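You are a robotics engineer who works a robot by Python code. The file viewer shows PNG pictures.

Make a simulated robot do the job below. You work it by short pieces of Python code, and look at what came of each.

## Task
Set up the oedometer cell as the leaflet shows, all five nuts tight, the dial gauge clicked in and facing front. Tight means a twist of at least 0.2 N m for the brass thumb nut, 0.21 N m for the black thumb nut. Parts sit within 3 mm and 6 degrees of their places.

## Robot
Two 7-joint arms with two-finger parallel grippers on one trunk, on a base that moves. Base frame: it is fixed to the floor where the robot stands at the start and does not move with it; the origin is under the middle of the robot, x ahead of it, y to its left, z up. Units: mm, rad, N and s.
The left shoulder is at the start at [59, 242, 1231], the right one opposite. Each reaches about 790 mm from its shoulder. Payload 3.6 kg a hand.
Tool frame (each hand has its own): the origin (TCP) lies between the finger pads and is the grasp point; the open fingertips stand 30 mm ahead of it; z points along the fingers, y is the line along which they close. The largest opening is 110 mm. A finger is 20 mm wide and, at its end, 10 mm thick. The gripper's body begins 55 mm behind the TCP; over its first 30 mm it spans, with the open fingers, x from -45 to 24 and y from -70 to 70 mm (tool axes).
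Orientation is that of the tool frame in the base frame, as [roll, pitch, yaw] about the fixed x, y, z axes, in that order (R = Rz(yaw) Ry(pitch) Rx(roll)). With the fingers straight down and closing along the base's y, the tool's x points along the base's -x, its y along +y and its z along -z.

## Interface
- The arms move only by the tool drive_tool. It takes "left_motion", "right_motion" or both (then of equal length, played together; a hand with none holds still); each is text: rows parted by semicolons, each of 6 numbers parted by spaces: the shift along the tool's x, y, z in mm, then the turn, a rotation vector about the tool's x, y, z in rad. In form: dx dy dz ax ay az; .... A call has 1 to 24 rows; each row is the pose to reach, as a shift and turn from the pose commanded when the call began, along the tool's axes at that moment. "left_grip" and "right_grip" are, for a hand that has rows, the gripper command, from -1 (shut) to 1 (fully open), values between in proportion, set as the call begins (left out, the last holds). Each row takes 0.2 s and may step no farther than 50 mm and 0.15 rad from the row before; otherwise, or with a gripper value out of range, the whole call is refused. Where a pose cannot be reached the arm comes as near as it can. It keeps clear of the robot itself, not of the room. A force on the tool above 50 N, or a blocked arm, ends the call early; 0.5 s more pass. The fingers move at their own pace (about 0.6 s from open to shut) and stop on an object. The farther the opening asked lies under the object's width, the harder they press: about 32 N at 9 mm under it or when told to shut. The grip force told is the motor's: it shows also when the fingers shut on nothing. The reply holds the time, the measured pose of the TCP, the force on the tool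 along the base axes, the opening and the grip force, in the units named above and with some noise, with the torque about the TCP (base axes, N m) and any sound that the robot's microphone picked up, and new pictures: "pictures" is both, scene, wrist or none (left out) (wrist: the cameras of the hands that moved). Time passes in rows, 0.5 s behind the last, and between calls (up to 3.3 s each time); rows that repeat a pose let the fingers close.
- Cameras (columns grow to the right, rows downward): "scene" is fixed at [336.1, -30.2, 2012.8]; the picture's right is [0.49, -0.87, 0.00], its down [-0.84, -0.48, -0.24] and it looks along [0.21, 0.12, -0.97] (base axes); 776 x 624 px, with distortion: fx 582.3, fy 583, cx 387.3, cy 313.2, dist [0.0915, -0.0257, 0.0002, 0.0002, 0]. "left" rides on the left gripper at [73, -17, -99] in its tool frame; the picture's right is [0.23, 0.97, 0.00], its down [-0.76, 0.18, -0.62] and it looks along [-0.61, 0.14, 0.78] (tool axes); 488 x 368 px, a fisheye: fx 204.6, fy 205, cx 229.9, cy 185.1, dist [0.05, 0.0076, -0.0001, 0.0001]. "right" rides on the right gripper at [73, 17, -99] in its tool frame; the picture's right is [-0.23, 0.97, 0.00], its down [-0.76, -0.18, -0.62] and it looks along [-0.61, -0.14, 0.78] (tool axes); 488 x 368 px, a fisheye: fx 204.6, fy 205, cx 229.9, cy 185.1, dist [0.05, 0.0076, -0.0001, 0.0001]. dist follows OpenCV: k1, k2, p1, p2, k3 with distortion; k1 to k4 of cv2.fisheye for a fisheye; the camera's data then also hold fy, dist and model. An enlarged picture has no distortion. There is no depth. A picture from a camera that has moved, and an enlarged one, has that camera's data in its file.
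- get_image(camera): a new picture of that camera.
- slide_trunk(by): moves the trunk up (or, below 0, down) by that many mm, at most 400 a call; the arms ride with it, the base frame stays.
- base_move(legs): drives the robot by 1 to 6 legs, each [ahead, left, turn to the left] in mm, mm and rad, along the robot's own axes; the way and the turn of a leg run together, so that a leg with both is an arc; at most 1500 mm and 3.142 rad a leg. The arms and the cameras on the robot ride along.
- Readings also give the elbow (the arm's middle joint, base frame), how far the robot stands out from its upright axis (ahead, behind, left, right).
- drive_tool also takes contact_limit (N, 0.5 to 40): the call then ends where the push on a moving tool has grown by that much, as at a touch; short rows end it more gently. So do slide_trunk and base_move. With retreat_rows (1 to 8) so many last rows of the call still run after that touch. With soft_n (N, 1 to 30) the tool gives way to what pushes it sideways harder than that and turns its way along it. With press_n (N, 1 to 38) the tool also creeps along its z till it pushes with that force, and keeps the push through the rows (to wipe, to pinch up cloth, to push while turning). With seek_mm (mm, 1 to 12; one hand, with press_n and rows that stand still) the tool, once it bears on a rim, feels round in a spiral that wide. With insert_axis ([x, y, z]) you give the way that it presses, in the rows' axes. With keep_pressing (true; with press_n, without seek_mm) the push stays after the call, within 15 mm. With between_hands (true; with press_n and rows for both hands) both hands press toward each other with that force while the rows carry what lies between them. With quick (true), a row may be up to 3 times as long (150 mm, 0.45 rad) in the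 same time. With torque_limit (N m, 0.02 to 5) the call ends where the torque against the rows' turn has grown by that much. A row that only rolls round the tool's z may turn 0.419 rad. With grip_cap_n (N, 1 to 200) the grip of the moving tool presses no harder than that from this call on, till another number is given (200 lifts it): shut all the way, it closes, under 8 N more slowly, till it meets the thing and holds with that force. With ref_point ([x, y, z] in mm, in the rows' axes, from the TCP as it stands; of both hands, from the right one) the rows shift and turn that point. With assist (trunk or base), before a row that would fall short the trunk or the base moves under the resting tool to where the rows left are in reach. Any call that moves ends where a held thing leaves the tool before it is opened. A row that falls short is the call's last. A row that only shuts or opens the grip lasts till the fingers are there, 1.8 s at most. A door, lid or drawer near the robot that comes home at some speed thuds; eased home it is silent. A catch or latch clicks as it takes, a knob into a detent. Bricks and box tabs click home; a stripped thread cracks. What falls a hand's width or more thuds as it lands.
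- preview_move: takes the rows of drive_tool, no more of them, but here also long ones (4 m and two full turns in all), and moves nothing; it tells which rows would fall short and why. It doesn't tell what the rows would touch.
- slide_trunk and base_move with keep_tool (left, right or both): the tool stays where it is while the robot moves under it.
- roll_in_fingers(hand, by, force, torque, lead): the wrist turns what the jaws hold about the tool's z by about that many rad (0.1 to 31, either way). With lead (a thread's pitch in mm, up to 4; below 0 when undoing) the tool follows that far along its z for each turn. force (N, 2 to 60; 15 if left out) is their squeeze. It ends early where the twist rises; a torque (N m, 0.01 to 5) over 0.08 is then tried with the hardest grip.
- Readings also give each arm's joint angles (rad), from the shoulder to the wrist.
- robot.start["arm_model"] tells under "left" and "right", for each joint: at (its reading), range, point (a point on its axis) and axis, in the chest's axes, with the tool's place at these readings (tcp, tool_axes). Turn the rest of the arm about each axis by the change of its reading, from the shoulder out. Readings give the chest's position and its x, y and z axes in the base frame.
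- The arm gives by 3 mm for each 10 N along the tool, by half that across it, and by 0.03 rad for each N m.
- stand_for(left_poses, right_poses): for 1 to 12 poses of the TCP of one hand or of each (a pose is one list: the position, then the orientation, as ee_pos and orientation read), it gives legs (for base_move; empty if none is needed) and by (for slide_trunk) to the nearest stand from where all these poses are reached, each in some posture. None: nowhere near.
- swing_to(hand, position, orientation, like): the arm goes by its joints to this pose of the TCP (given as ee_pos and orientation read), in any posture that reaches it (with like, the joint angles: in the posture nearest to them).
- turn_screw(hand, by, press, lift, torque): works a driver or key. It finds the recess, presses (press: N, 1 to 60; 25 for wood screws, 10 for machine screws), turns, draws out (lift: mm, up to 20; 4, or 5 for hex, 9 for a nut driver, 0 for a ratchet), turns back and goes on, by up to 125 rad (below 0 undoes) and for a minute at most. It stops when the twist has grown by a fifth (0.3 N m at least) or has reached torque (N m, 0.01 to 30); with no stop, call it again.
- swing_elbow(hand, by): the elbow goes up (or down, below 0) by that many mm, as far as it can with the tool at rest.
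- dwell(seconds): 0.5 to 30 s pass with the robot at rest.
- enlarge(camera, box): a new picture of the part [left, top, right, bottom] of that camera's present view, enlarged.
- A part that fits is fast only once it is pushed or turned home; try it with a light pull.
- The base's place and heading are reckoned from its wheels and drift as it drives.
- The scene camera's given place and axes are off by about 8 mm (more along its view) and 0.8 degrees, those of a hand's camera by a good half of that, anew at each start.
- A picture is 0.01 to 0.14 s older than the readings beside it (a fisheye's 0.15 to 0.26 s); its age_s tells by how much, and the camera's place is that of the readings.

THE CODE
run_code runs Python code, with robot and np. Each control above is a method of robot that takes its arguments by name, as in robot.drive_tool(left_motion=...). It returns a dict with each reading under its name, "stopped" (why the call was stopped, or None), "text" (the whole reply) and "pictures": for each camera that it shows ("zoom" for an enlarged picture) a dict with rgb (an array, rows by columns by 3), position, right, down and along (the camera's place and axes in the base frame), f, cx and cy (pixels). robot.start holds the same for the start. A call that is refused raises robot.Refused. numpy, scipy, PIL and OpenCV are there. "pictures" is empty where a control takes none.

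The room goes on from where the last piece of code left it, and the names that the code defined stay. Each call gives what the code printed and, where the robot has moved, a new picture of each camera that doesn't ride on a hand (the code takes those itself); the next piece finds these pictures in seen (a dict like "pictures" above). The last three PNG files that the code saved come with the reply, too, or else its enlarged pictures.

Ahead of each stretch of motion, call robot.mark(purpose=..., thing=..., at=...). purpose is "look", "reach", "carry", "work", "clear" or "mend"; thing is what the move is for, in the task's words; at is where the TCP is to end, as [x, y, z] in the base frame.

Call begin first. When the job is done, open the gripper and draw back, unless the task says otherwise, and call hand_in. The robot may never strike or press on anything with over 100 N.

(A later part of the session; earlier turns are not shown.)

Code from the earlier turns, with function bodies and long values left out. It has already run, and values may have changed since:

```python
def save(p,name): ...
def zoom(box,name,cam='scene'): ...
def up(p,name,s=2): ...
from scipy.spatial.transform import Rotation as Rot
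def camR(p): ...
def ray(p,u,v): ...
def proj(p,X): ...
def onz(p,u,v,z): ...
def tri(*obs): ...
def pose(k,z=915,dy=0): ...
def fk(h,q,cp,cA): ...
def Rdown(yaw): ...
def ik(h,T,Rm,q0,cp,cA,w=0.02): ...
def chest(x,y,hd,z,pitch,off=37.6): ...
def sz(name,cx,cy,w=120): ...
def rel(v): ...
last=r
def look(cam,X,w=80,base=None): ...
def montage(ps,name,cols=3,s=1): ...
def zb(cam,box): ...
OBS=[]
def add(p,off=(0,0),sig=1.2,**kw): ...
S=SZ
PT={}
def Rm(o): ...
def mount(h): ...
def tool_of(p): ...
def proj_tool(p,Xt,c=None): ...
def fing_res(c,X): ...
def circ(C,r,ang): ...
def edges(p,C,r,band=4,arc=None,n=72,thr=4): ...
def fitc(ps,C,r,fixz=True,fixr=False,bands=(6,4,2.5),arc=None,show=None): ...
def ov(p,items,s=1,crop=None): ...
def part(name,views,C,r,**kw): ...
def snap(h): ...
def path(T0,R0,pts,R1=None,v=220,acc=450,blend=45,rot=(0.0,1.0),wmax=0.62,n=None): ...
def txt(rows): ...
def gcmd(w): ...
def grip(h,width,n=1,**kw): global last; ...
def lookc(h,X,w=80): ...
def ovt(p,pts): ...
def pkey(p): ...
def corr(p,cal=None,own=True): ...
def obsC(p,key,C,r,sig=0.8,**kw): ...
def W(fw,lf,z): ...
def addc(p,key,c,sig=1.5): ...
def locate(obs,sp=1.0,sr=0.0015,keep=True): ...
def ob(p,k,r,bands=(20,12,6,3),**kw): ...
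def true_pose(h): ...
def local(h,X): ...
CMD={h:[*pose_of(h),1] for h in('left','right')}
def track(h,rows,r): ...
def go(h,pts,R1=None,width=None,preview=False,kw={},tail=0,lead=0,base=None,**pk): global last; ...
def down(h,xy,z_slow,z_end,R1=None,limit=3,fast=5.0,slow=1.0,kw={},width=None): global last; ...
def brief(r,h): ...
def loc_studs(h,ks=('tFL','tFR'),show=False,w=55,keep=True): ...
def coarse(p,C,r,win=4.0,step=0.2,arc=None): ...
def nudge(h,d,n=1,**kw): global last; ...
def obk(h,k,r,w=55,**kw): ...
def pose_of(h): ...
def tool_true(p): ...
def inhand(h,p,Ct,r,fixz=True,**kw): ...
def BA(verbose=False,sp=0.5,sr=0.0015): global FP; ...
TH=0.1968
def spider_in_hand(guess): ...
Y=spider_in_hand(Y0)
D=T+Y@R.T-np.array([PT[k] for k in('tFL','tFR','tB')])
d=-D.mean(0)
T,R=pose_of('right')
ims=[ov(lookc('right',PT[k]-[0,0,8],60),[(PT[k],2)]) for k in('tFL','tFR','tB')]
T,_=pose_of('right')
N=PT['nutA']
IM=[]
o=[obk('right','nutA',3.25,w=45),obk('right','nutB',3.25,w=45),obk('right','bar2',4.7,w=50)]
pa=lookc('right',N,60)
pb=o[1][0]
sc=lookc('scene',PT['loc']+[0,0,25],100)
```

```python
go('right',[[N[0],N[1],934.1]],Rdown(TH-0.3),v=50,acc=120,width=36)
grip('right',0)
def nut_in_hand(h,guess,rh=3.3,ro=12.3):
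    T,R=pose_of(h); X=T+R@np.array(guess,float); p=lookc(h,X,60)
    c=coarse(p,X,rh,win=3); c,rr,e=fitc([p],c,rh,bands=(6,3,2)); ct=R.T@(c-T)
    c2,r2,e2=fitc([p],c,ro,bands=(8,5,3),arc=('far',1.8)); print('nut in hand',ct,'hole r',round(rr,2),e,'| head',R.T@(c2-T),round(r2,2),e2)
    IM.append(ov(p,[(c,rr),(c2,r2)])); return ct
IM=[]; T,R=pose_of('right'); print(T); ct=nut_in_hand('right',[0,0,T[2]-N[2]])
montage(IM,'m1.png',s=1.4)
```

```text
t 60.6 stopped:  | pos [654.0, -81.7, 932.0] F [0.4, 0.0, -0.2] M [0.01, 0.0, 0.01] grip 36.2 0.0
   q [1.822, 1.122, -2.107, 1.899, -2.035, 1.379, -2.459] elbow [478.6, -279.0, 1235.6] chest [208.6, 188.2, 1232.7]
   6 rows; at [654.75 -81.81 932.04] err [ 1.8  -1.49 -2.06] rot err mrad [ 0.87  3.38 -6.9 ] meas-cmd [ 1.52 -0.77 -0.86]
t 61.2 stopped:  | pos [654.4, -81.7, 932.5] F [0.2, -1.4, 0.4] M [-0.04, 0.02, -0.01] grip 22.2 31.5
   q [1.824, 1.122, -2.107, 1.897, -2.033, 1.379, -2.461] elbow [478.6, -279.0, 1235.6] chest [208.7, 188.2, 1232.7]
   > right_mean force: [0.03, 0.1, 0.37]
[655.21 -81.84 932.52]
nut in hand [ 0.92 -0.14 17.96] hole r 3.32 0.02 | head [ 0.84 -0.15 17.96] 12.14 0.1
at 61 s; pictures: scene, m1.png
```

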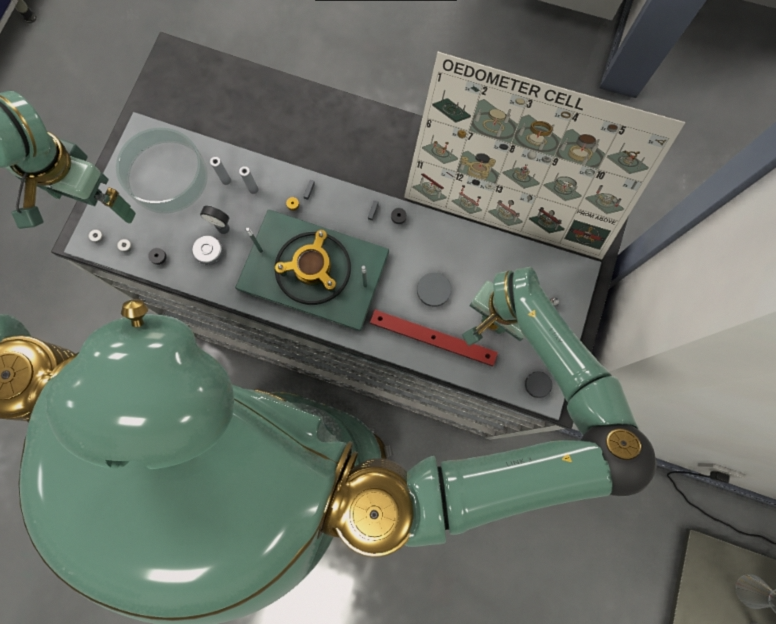

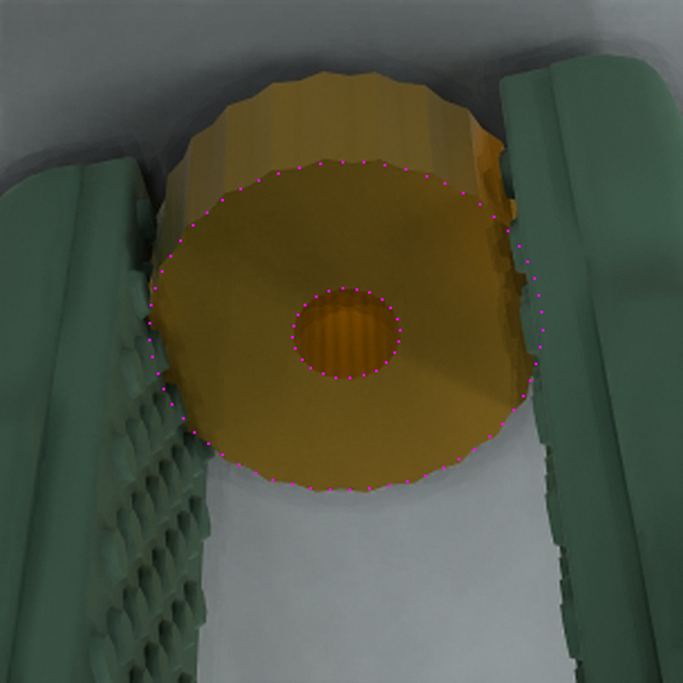

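```python
T,_=pose_of('right'); St=PT['tB']; tg=St-Rdown(TH)@np.array([ct[0],ct[1],0])
robot.mark(purpose='carry',thing='brass thumb nut',at=[float(tg[0]),float(tg[1]),1000])
go('right',[[T[0],T[1],1060],W(75,-110,1065),[tg[0],tg[1],1060],[tg[0],tg[1],1009]],Rdown(TH),blend=[80,40,30],tail=2)
IM=[]
o=[obk('right','tFL',2.0,w=45),obk('right','tFR',2.0,w=45),obk('right','pL',3.0,w=40),obk('right','pR',3.0,w=40)]
locate(o); ct=nut_in_hand('right',ct)
T,R=pose_of('right'); print(T,'nut bottom - stud tip',T+R@(ct+[0,0,15])-St,'cmd',CMD['right'][0])
montage(IM,'m1.png')
```

```text
t 64.9 stopped:  | pos [628.6, 292.5, 1008.5] F [0.1, -0.1, -0.6] M [0.01, 0.04, -0.01] grip 22.2 32.0
   q [1.803, 0.082, -1.852, 1.429, -1.871, 1.576, -2.307] elbow [579.2, 15.1, 1266.9] chest [208.0, 188.7, 1236.0]
   > right_mean force: [0.06, 0.26, -0.61]
   17 rows; at [ 627.93  292.4  1008.31] err [-0.25  0.23 -0.69] rot err mrad [ 0.22 -0.14 -0.5 ] meas-cmd [-0.2   0.19 -0.55]
   tFL [ 0.38 -0.76  0.  ] 1.98 0.0
   tFR [ 0.45 -1.03  0.  ] 2.06 0.05
   pL [ 0.52 -0.55  0.  ] 2.99 0.0
   pR [-1.02  3.81  0.  ] 3.05 0.06
  locate [-1.48  3.52  0.6 ] [-18.63  -8.85  -3.51] res mm [-0.24 -0.49  1.42 -0.12 -0.25 -0.03 -0.63  0.57]
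nut in hand [ 0.9  -0.15 17.96] hole r 3.33 0.02 | head [ 0.54 -0.4  17.97] 11.96 0.12
[ 627.32  293.81 1009.65] nut bottom - stud tip [-0.55  1.03  7.53] cmd [ 628.13  292.21 1008.86]
at 65 s; pictures: scene, m1.png
```

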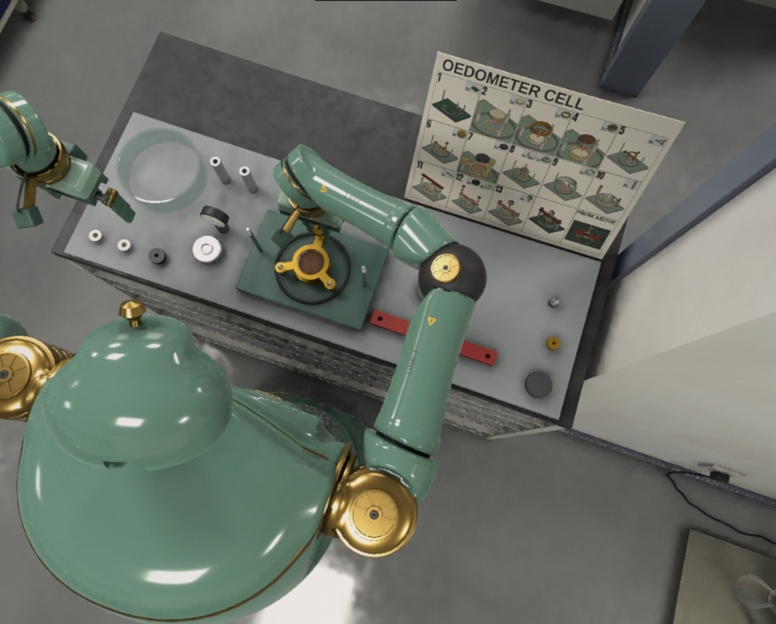

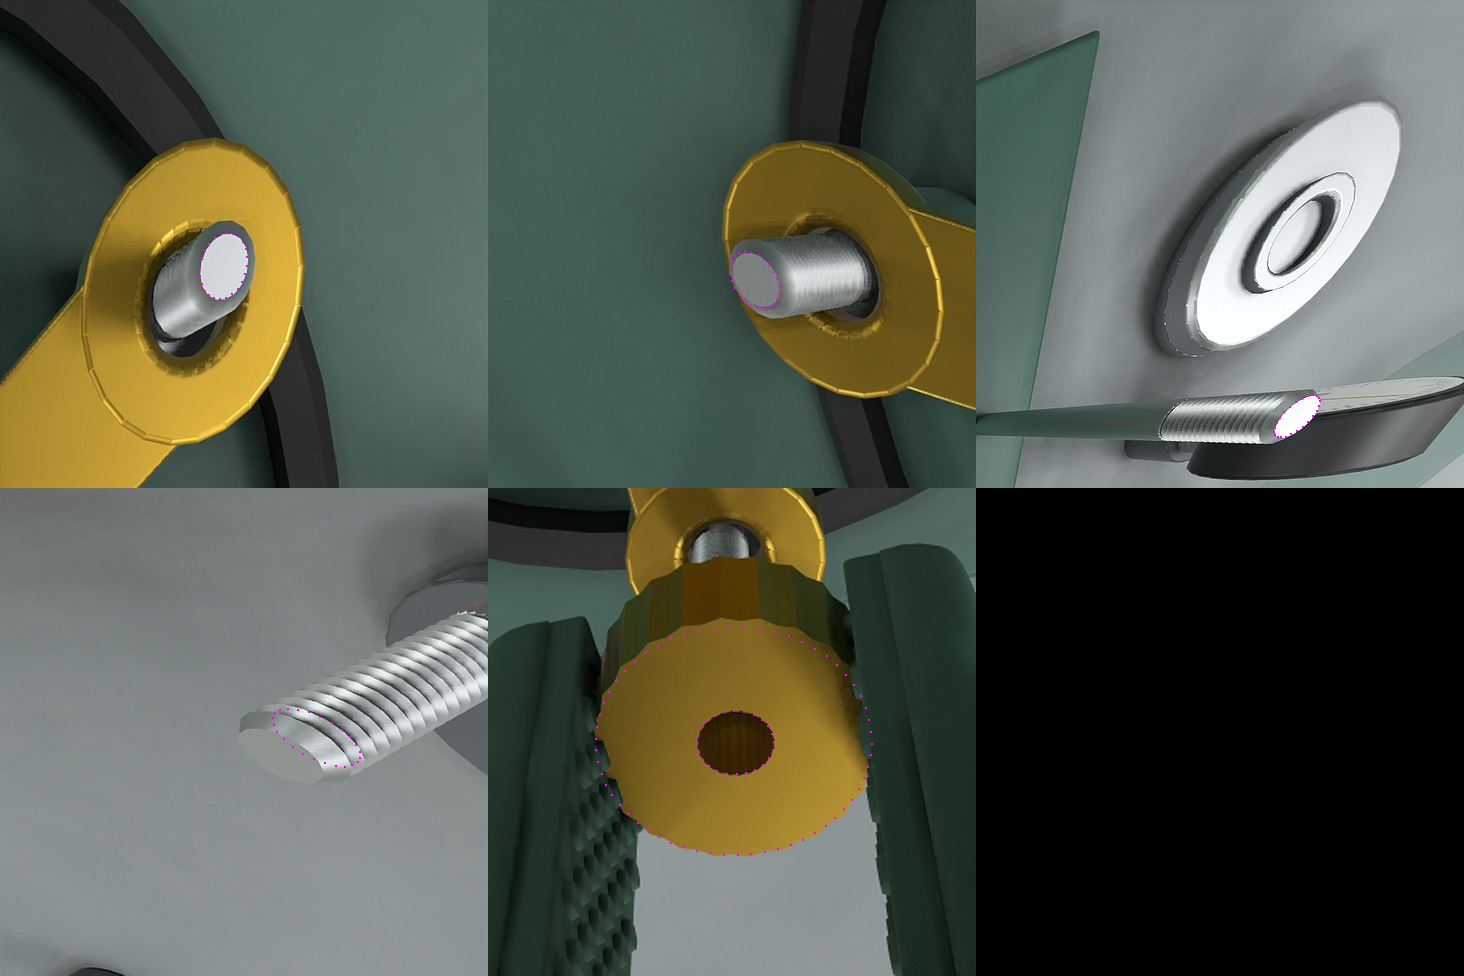

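```python
k0=pkey(snap('right')); OBS[:]=[x for x in OBS if pkey(x['p'])!=k0]
locate(o[:3])
T,R=pose_of('right'); D=T+R@(ct+[0,0,15])-St; print(T,'nut bottom - stud tip',D)
down('right',T-D,T[2]-D[2]+1.5,T[2]-D[2]-14,Rdown(TH),limit=3,fast=1.5,slow=1.0)
IM=[]
o=[obk('right','tFL',2.0,w=45),obk('right','tFR',2.0,w=45),obk('right','pL',3.0,w=40)]
locate(o); ct=nut_in_hand('right',ct)
T,R=pose_of('right'); print(T,'nut bottom - stud tip',T+R@(ct+[0,0,15])-St,'cmd',CMD['right'][0])
montage(IM[-1:],'m1.png',s=1.4)
```

```text
locate [-0.56  0.74 -0.27] [ 0.78 -0.95  0.16] res mm [-0.04  0.05  0.03 -0.04  0.02 -0.01]
[ 627.46  293.22 1008.11] nut bottom - stud tip [-0.66  1.08  5.99]
t 68.7 stopped: stopped in row 16 (right hand): the force on the tool changed by as much as was asked; the commanded pose now  | pos [627.3, 291.9, 992.7] F [-3.1, 2.4, -1.5] M [0.02, 0.11, -0.05] grip 22.2 32.3
   q [1.773, 0.082, -1.866, 1.424, -1.883, 1.55, -2.297] elbow [579.2, 16.5, 1254.9] chest [207.6, 189.0, 1236.0]
   at [626.55 292.86 993.59] xy err [-1.58  0.72] rot err mrad [-0.03  2.75 -0.6 ]
   tFL [-1.47  0.81  0.  ] 1.99 0.01
   tFR [-1.31  0.17  0.  ] 2.03 0.04
   pL [-1.34  1.64  0.  ] 3.01 0.01
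  locate [ 1.27 -0.68 -0.69] [ 0.64 -0.77 -0.25] res mm [-0.06  0.03  0.03 -0.03  0.01  0.01]
nut in hand [ 1.03 -0.1  17.97] hole r 3.31 0.02 | head [ 0.76 -0.16 17.96] 11.95 0.1
[627.89 292.23 992.96] nut bottom - stud tip [-0.47  0.11 -9.16] cmd [628.35 291.47 993.61]
at 69 s; pictures: scene, m1.png
```

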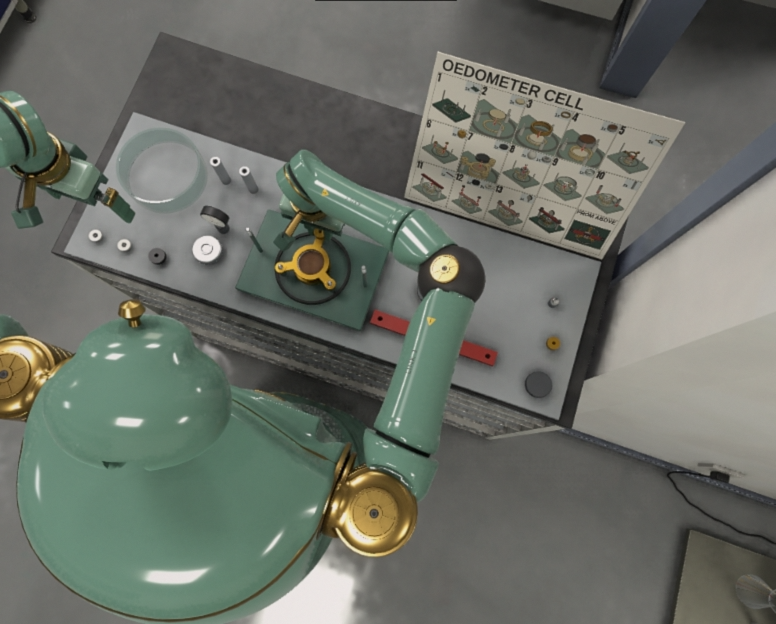

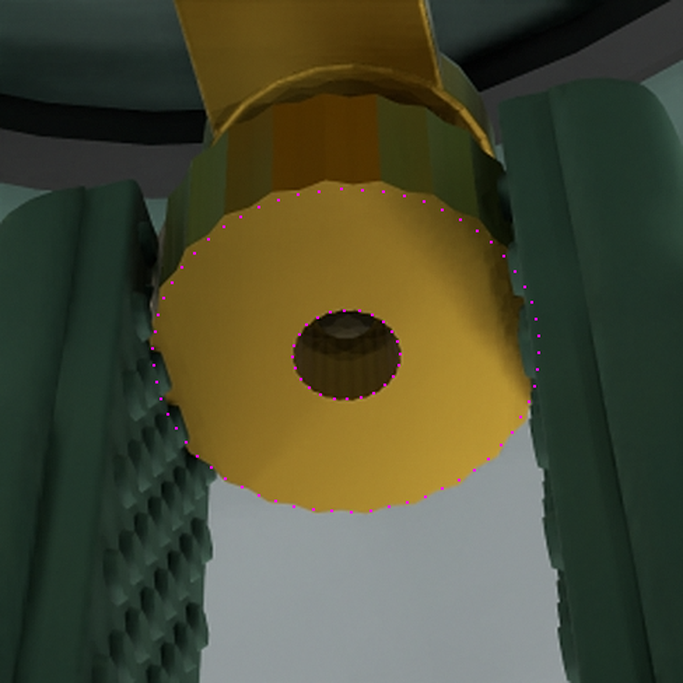

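```python
down('right',T+[-0.5,0.35,0],T[2]-0.1,T[2]-6,None,limit=5,slow=0.6)
IM=[]
o=[obk('right','tFL',2.0,w=45),obk('right','tFR',2.0,w=45),obk('right','pL',3.0,w=40)]
locate(o); ct=nut_in_hand('right',ct)
T,R=pose_of('right'); print(T,'nut bottom - stud tip',T+R@(ct+[0,0,15])-St,'cmd',CMD['right'][0])
montage(IM[-1:],'m1.png',s=1.4)
```

```text
t 70.2 stopped: stopped in row 5 (right hand): the force on the tool changed by as much as was asked; the commanded pose now l | pos [627.3, 291.9, 992.7] F [-1.1, -1.0, 1.3] M [0.04, 0.1, 0.03] grip 22.2 32.3
   q [1.775, 0.079, -1.866, 1.422, -1.883, 1.55, -2.297] elbow [579.2, 16.5, 1254.9] chest [207.6, 188.6, 1236.0]
   at [627.83 292.2  992.99] xy err [ 0.44 -0.38] rot err mrad [-0.95 -0.37 -0.52]
   tFL [-0.08 -0.03  0.  ] 1.98 0.01
   tFR [-0.02 -0.15  0.  ] 2.02 0.04
   pL [-0.03 -0.08  0.  ] 2.97 0.0
  locate [ 1.27 -0.64 -0.72] [ 0.99 -1.2  -0.27] res mm [-0.08  0.05  0.04 -0.05  0.02  0.  ]
nut in hand [ 1.03 -0.1  17.97] hole r 3.31 0.02 | head [ 0.78 -0.2  17.96] 11.97 0.11
[627.87 292.27 992.99] nut bottom - stud tip [-0.46  0.12 -9.13] cmd [627.84 291.9  992.93]
at 70 s; pictures: scene, m1.png
```

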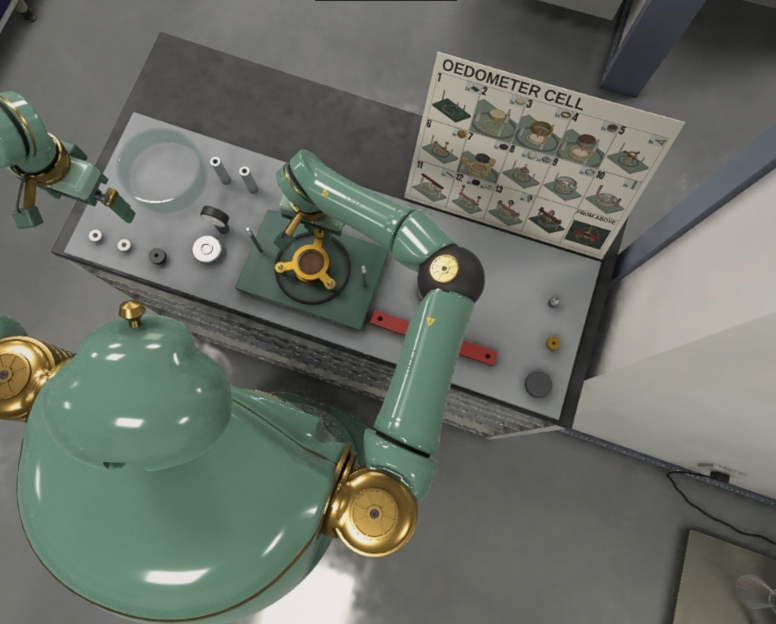

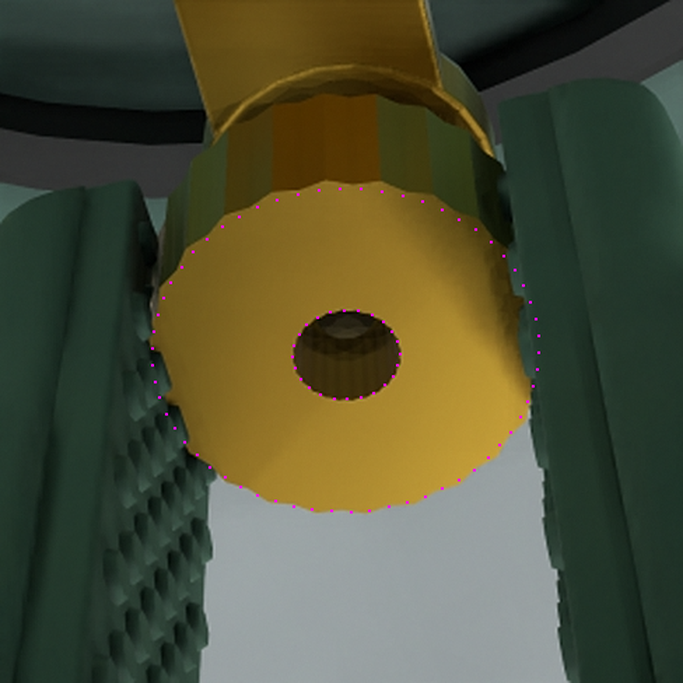

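```python
def roll(h,by,torque,lead,force=15):
    global last
    last=r=robot.roll_in_fingers(hand=h,by=by,force=force,torque=torque,lead=lead); brief(r,h); track(h,None,r)
    T,R=pose_of(h); print('   at',T,'yaw-TH',Rot.from_matrix(R@Rdown(TH).T).as_rotvec()); return r
robot.mark(purpose='work',thing='brass thumb nut',at=[float(St[0]),float(St[1]),987.5])
r=roll('right',12.6,0.28,1.0); print(r['text'])
T,R=pose_of('right'); pz=lookc('right',St,70); up(snap('right'),'w.png')
montage([ov(pz,[(St+[0,0,3.85],3.3),(St+[0,0,3.85],12.2)])],'m1.png',s=1.4)
```

```text
t 106.0 stopped:  | pos [626.9, 291.7, 991.6] F [0.5, -0.2, -0.4] M [0.01, 0.0, -0.02] grip 35.7 0.1
   q [1.702, 0.094, -1.772, 1.428, -2.025, 1.656, 0.86] elbow [580.0, 14.0, 1236.0] chest [207.9, 188.8, 1236.0]
   > right_mean force: [-0.26, -0.11, -0.46]
   > fingers rolled: 12.601
   > strokes: 5
   at [627.57 292.79 992.18] yaw-TH [-0.01  0.01  3.1 ]
t: 106.0
left_ee_pos: [436.4, 575.8, 1162.8]
left_orientation: [-3.141, 0.0, -2.951]
left_force: [-0.5, -0.3, -0.5]
left_mean force: [0.41, -0.12, -0.07]
left_wrist_torque: [-0.01, 0.01, -0.01]
left_grip_width: 110.1
left_finger_force: 0.1
left_joint angles: [1.656, 1.332, -1.098, 2.231, 2.836, -2.494, 1.93]
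left_elbow: [226.1, 741.4, 1244.5]
right_ee_pos: [626.9, 291.7, 991.6]
right_orientation: [3.134, -0.006, 0.154]
right_force: [0.5, -0.2, -0.4]
right_mean force: [-0.26, -0.11, -0.46]
right_wrist_torque: [0.01, 0.0, -0.02]
right_grip_width: 35.7
right_finger_force: 0.1
right_joint angles: [1.702, 0.094, -1.772, 1.428, -2.025, 1.656, 0.86]
right_elbow: [580.0, 14.0, 1236.0]
trunk travel left (down, up): [-349.0, 414.0]
robot x, y, heading: [171.0, 181.5, 0.188]
stands out: [570.0, 314.0, 609.0, 307.0]
chest position: [207.9, 188.8, 1236.0]
chest axes: [[0.9766, 0.1863, -0.1073], [-0.1874, 0.9823, -0.0002], [0.1054, 0.0203, 0.9942]]
fingers rolled: 12.601
strokes: 5
at 106 s; pictures: scene, w.png, m1.png
```

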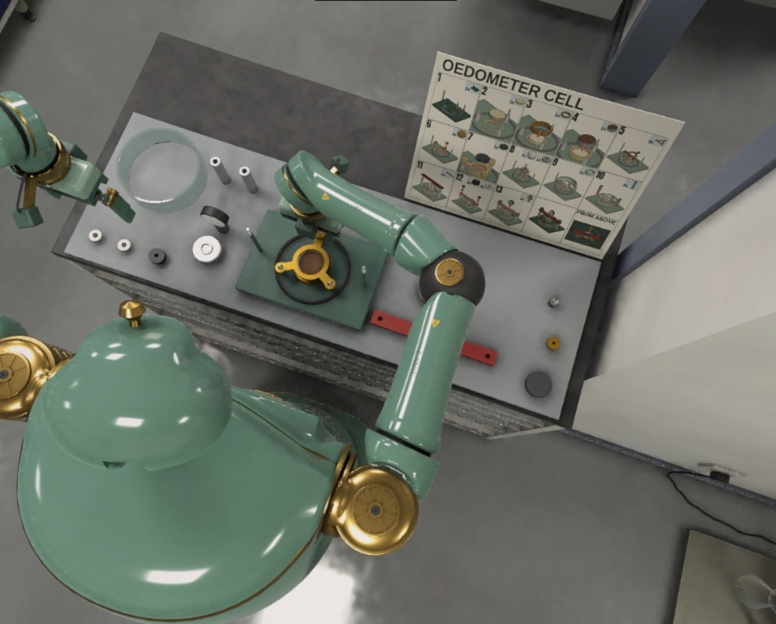

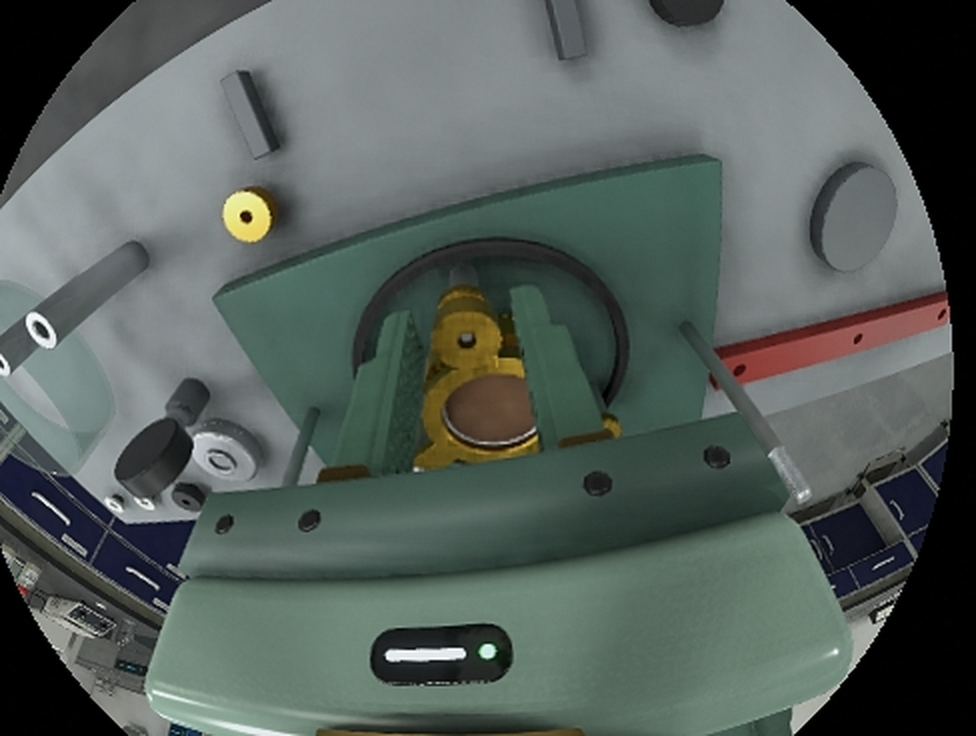

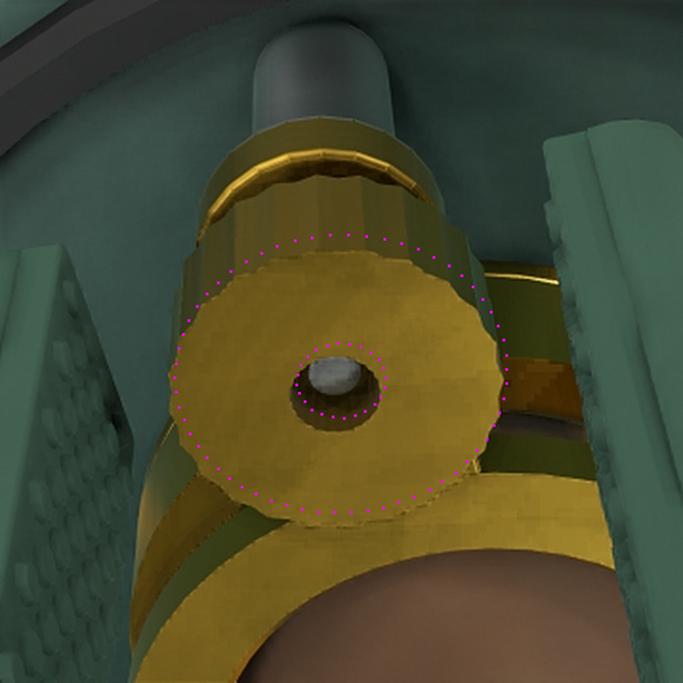

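```python
IM=[]
o=[obk('right','nutC',3.3,w=45),obk('right','sp2',10,w=45,arc=('far',1.6)),obk('right','pR',3.0,w=40),obk('right','bar1',4.7,w=40)]
def locate_r(o,**kw):
    o=list(o)
    while True:
        locate(o,keep=False,**kw)
        e=[np.linalg.norm(proj(corr(p),PT[k])[0]-uv)/p['f']*np.linalg.norm(PT[k]-p['position']) for p,k,uv in o]
        if max(e)<0.35 or len(o)<=2: break
        print('   drop',o[int(np.argmax(e))][1]); o.pop(int(np.argmax(e)))
    for p,k,uv in o: OBS.append(dict(p=p,k=k,u=uv[0],v=uv[1],s=max(1,p['f']/700)))
locate_r(o)
def nut_height(h,St,z0,rh=3.3):
    p=lookc(h,[St[0],St[1],z0],55); c=coarse(p,[St[0],St[1],z0],rh,win=3); c,rr,e=fitc([p],c,rh,bands=(6,3,2))
    o_,d_=corr(p)['position'],c-corr(p)['position']; t=((St[:2]-o_[:2])@d_[:2])/(d_[:2]@d_[:2]); X=o_+t*d_
    IM.append(ov(p,[(c,rr)])); print('nut top',X,'off axis',X[:2]-St[:2],'r',round(rr*t,2),'top - tip',round(X[2]-St[2],2)); return X
nut_height('right',St,St[2]+4); print(pose_of('right')[0])
montage(IM,'m1.png')
```

```text
nutC [-1.49  0.56  0.  ] 3.33 0.02
   sp2 [-1.24  0.36  0.  ] 9.65 0.09
   pR [1.78 3.32 0.  ] 2.67 0.08
   bar1 [-1.15  0.69  0.  ] 5.02 0.06
  locate [ 0.45 -1.11  1.19] [-1.41 -5.3  -2.  ] res mm [-0.34 -0.07  0.33 -0.16  0.65  0.68 -0.9  -0.51]
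   drop bar1
  locate [ 1.03 -0.02  1.27] [-5.09 -2.75  0.05] res mm [-0.08 -0.15  0.06  0.04 -0.    0.07]
nut top [627.3  291.76 973.73] off axis [-0.   -0.09] r 3.34 top - tip 4.57
[628.87 292.25 993.22]
at 106 s; pictures: m1.png
```

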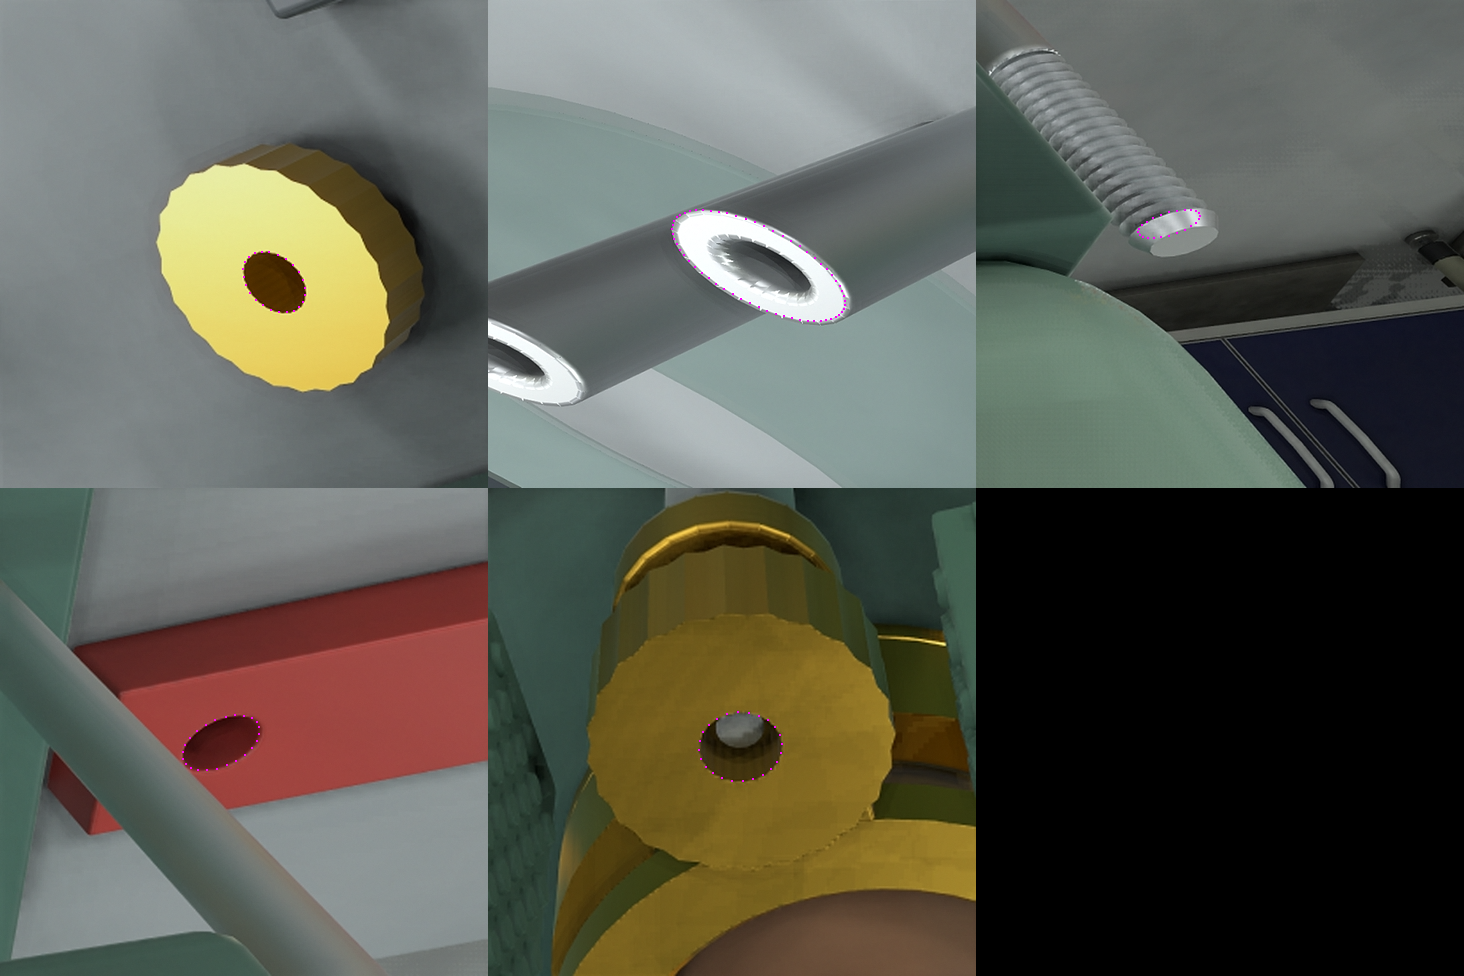

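```python
k0=pkey(snap('right')); OBS[:]=[x for x in OBS if pkey(x['p'])!=k0]
locate_r([o[0],o[1],o[3]]); IM=[]
X=nut_height('right',St,St[2]+4); print(pose_of('right')[0])
p=lookc('right',St,30); c=coarse(p,St,2.0,win=1.5,arc=('far',1.4)); c,rr,e=fitc([p],c,2.0,arc=('far',1.4),fixr=True); print('tip',c-St,e)
montage([ov(p,[(c,2.0),(X,3.3)])],'m1.png',s=1.4)
```

```text
locate [ 1.03 -0.53  0.31] [-0.58 -1.86 -0.45] res mm [-0.01 -0.16  0.02  0.08 -0.01  0.04]
nut top [627.3  291.84 973.03] off axis [-0.   -0.01] r 3.33 top - tip 3.87
[628.79 292.23 992.35]
tip [-0.53  0.02  0.  ] 0.0
at 106 s; pictures: m1.png
```

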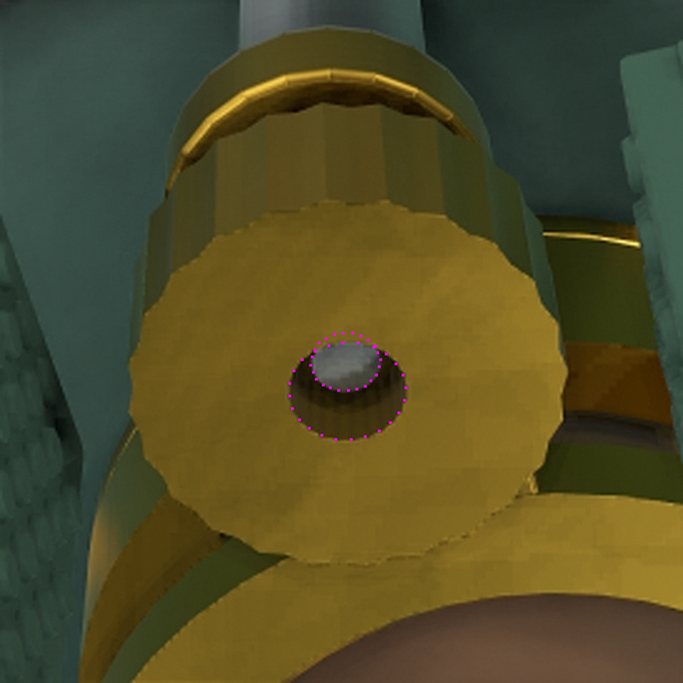

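```python
r=roll('right',31,0.28,1.0)
T,R=pose_of('right'); pz=lookc('right',St,60)
montage([ov(pz,[(St+[0,0,0.3],3.3),(St+[0,0,0.3],12.2)])],'m1.png',s=1.4)
```

```text
t 175.1 stopped:  | pos [626.3, 291.6, 989.7] F [0.6, -0.6, -0.3] M [-0.03, 0.01, -0.01] grip 35.9 0.0
   q [1.648, 0.099, -1.7, 1.426, -2.128, 1.744, 2.932] elbow [578.6, 13.7, 1219.8] chest [207.8, 188.8, 1236.0]
   > right_mean force: [0.22, 0.2, 0.26]
   > fingers rolled: 20.944
   > strokes: 8
   at [626.36 291.46 991.14] yaw-TH [-0.02  0.    1.  ]
at 175 s; pictures: scene, m1.png
```

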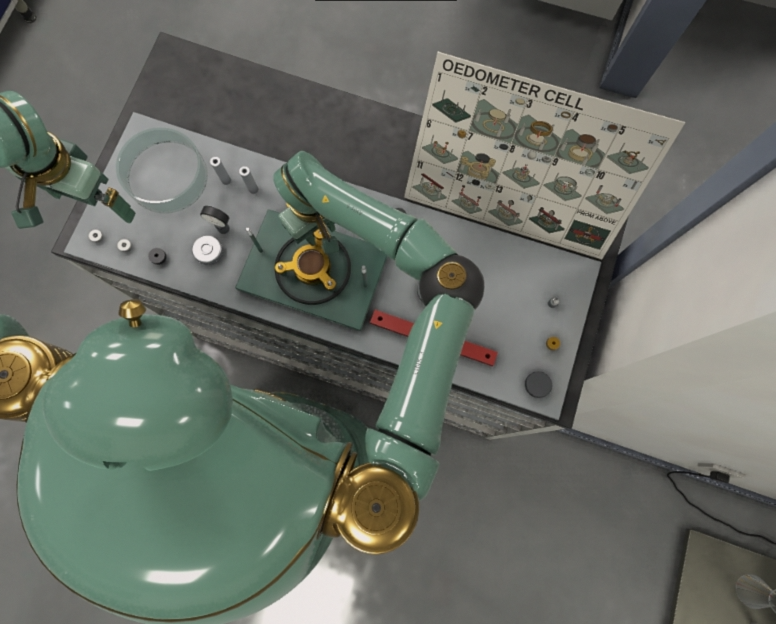

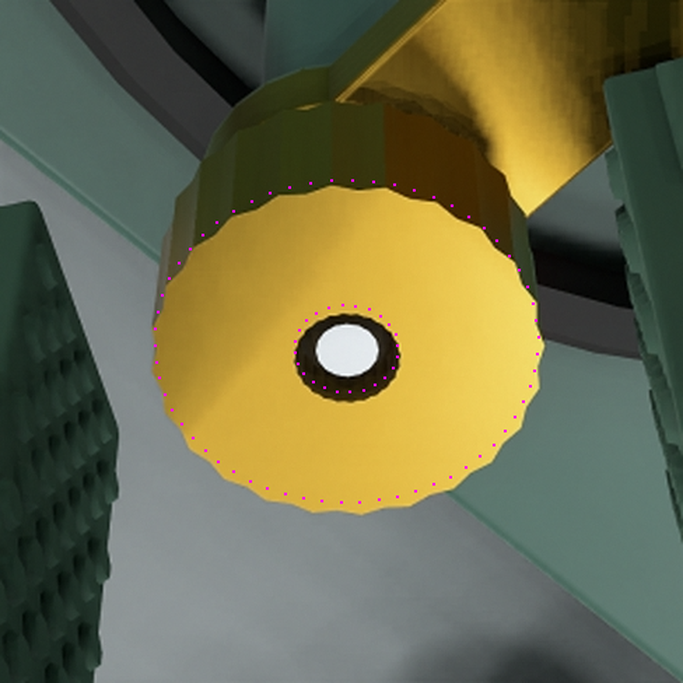

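```python
print(r['text'][-400:]); print([k for k in r.keys()])
def tip_depth(h,St,z0,rh=3.3,rt=2.0):
    p=lookc(h,[St[0],St[1],z0],34); c=coarse(p,[St[0],St[1],z0],rh,win=2.6); c,rr,e=fitc([p],c,rh,bands=(6,3,2))
    t=coarse(p,c,rt,win=2.4,arc=('far',1.6)); t,r2,e2=fitc([p],t,rt,arc=('far',1.6),fixr=True)
    o_=corr(p)['position']; d_=t-o_; s=((c[:2]-o_[:2])@d_[:2])/(d_[:2]@d_[:2]); Xt=o_+s*d_
    print('hole',c,round(rr,2),'tip depth',round(c[2]-Xt[2],2),'lateral',Xt[:2]-c[:2]); IM.append(ov(p,[(c,rr),(t,rt)])); return c[2]-Xt[2]
IM=[]; tip_depth('right',St,St[2]+1)
pl=lookc('left',St-[0,0,10],24)
montage(IM+[pl],'m1.png',s=1.4)
```

```text
ight_joint angles: [1.648, 0.099, -1.7, 1.426, -2.128, 1.744, 2.932]
right_elbow: [578.6, 13.7, 1219.8]
trunk travel left (down, up): [-349.0, 414.0]
robot x, y, heading: [171.0, 181.5, 0.188]
stands out: [529.0, 314.0, 609.0, 307.0]
chest position: [207.8, 188.8, 1236.0]
chest axes: [[0.9766, 0.1863, -0.1073], [-0.1874, 0.9823, -0.0002], [0.1054, 0.0203, 0.9942]]
fingers rolled: 20.944
strokes: 8
['stopped', 'text', 't', 'left_ee_pos', 'left_orientation', 'left_force', 'left_mean force', 'left_wrist_torque', 'left_grip_width', 'left_finger_force', 'left_joint angles', 'left_elbow', 'right_ee_pos', 'right_orientation', 'right_force', 'right_mean force', 'right_wrist_torque', 'right_grip_width', 'right_finger_force', 'right_joint angles', 'right_elbow', 'trunk travel left (down, up)', 'robot x, y, heading', 'stands out', 'chest position', 'chest axes', 'fingers rolled', 'strokes', 'pictures']
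hole [627.41 292.04 970.15] 3.33 tip depth 1.01 lateral [-0.  0.]
at 175 s; pictures: m1.png
```

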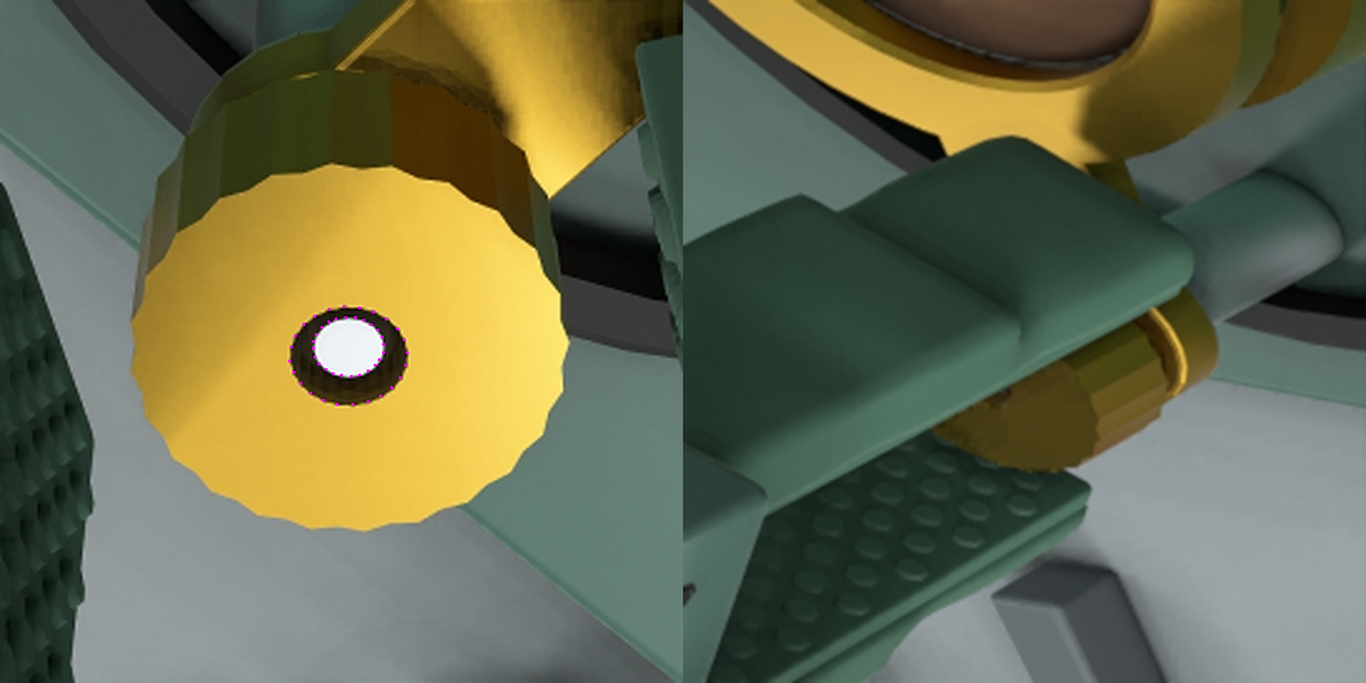

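```python
r=roll('right',20,0.28,1.0); print(r['text'][-300:])
IM=[]; tip_depth('right',St,St[2]+0.3)
pl=lookc('left',St-[0,0,10],24)
montage(IM+[pl],'m1.png',s=1.4)
```

```text
t 209.5 stopped: the twist at the wrist rose to the torque asked for | pos [626.6, 290.7, 992.4] F [0.5, -0.4, -0.3] M [-0.01, 0.01, 0.0] grip 37.4 0.0
   q [1.773, 0.077, -1.868, 1.431, -1.895, 1.555, 1.248] elbow [581.6, 15.2, 1254.8] chest [207.8, 188.8, 1236.0]
   > right_mean force: [0.33, 0.18, 0.23]
   > fingers rolled: 4.468
   > strokes: 4
   > stopped: the twist at the wrist rose to the torque asked for
   at [625.87 292.88 991.5 ] yaw-TH [-0.01  0.01  2.75]
, heading: [171.0, 181.5, 0.188]
stands out: [557.0, 314.0, 609.0, 305.0]
chest position: [207.8, 188.8, 1236.0]
chest axes: [[0.9766, 0.1863, -0.1073], [-0.1874, 0.9823, -0.0002], [0.1054, 0.0203, 0.9942]]
fingers rolled: 4.468
strokes: 4
stopped: the twist at the wrist rose to the torque asked for
hole [625.35 293.04 969.45] 3.35 tip depth 1.01 lateral [-0. -0.]
at 210 s; pictures: scene, m1.png
```

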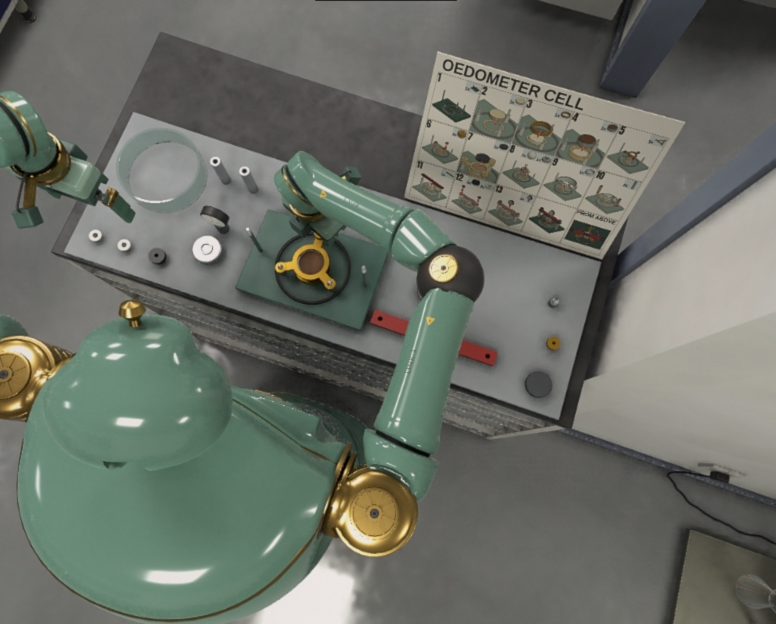

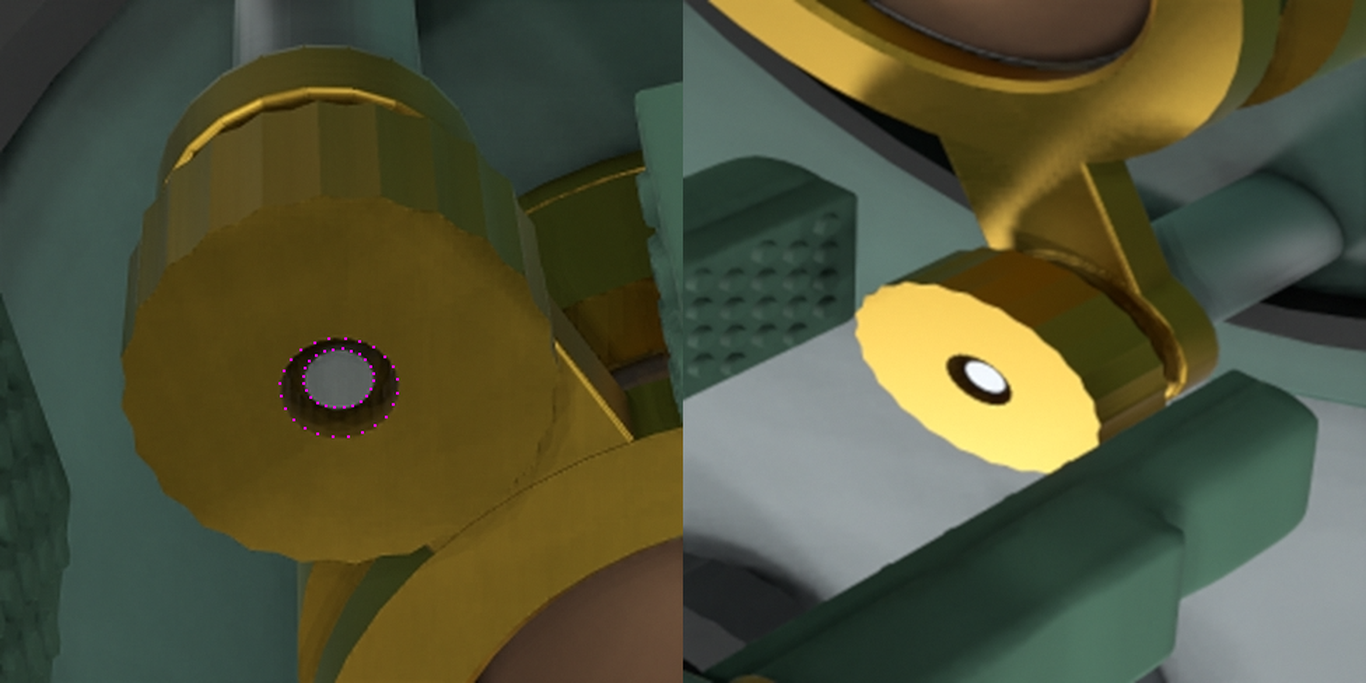

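```python
T,_=pose_of('right'); N=PT['nutB']
robot.mark(purpose='reach',thing='brass thumb nut',at=[float(N[0]),float(N[1]),933.5])
pts=[[T[0],T[1],1085],[N[0],N[1]+15,1075],[N[0],N[1],962]]
go('right',pts,Rdown(TH-0.78),blend=[50,90],tail=2,n=22,preview=True)
go('right',pts,Rdown(TH-0.78),blend=[50,90],tail=2,n=22)
IM=[]
o=[obk('right','nutB',3.3,w=45),obk('right','bar2',4.7,w=50)]
Cbs=onz(corr(S['bstone']),447,407,909); print('black stone',Cbs)
sc=lookc('scene',PT['loc']+[0,0,25],130)
montage([ov(sc,[(PT[k],2.0) for k in('tFL','tFR','tB','pL','pR')])],'m2.png'); up(snap('right'),'w.png')
print(pose_of('right')[0],CMD['right'][0])
montage(IM,'m1.png')
```

```text
24 rows every row is in reach
t 214.5 stopped:  | pos [678.0, -199.5, 962.7] F [0.2, 0.1, -0.2] M [-0.02, -0.03, -0.01] grip 37.4 0.1
   q [1.979, 1.307, -2.199, 1.7, -1.955, 1.459, -2.429] elbow [428.3, -315.6, 1248.6] chest [208.4, 186.6, 1234.5]
   > right_mean force: [0.32, 0.13, 0.05]
   24 rows; at [ 677.92 -198.68  962.46] err [ 1.27 -0.52  0.46] rot err mrad [-2.31  3.21  0.86] meas-cmd [ 0.64 -0.26  0.23]
   nutB [1.45 0.14 0.  ] 3.33 0.02
Traceback (most recent call last):
  File "code63", line 7, in <module>
    o=[obk('right','nutB',3.3,w=45),obk('right','bar2',4.7,w=50)]
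                                    ~~~^^^^^^^^^^^^^^^^^^^^^^^^^
  File "code39", line 2, in obk
    p=lookc(h,PT[k],w); c=coarse(p,PT[k],r,arc=kw.get('arc')); c,rr,e=fitc([p],c,r,bands=(6,3,2),**kw); print('  ',k,c-PT[k],round(rr,2),e); IM.append(ov(p,[(c,rr)])); return (p,k,proj(corr(p),c)[0])
  File "code23", line 6, in lookc
    return look(h,X,w,base=corr(p))
  File "code16", line 6, in look
    z=robot.enlarge(camera=cam,box=box)['pictures']['zoom']; z['cam']=cam
      ~~~~~~~~~~~~~^^^^^^^^^^^^^^^^^^^^
Refused: -107 is not a number from 0 to 368
at 215 s; pictures: scene, 484_zoom.png
```

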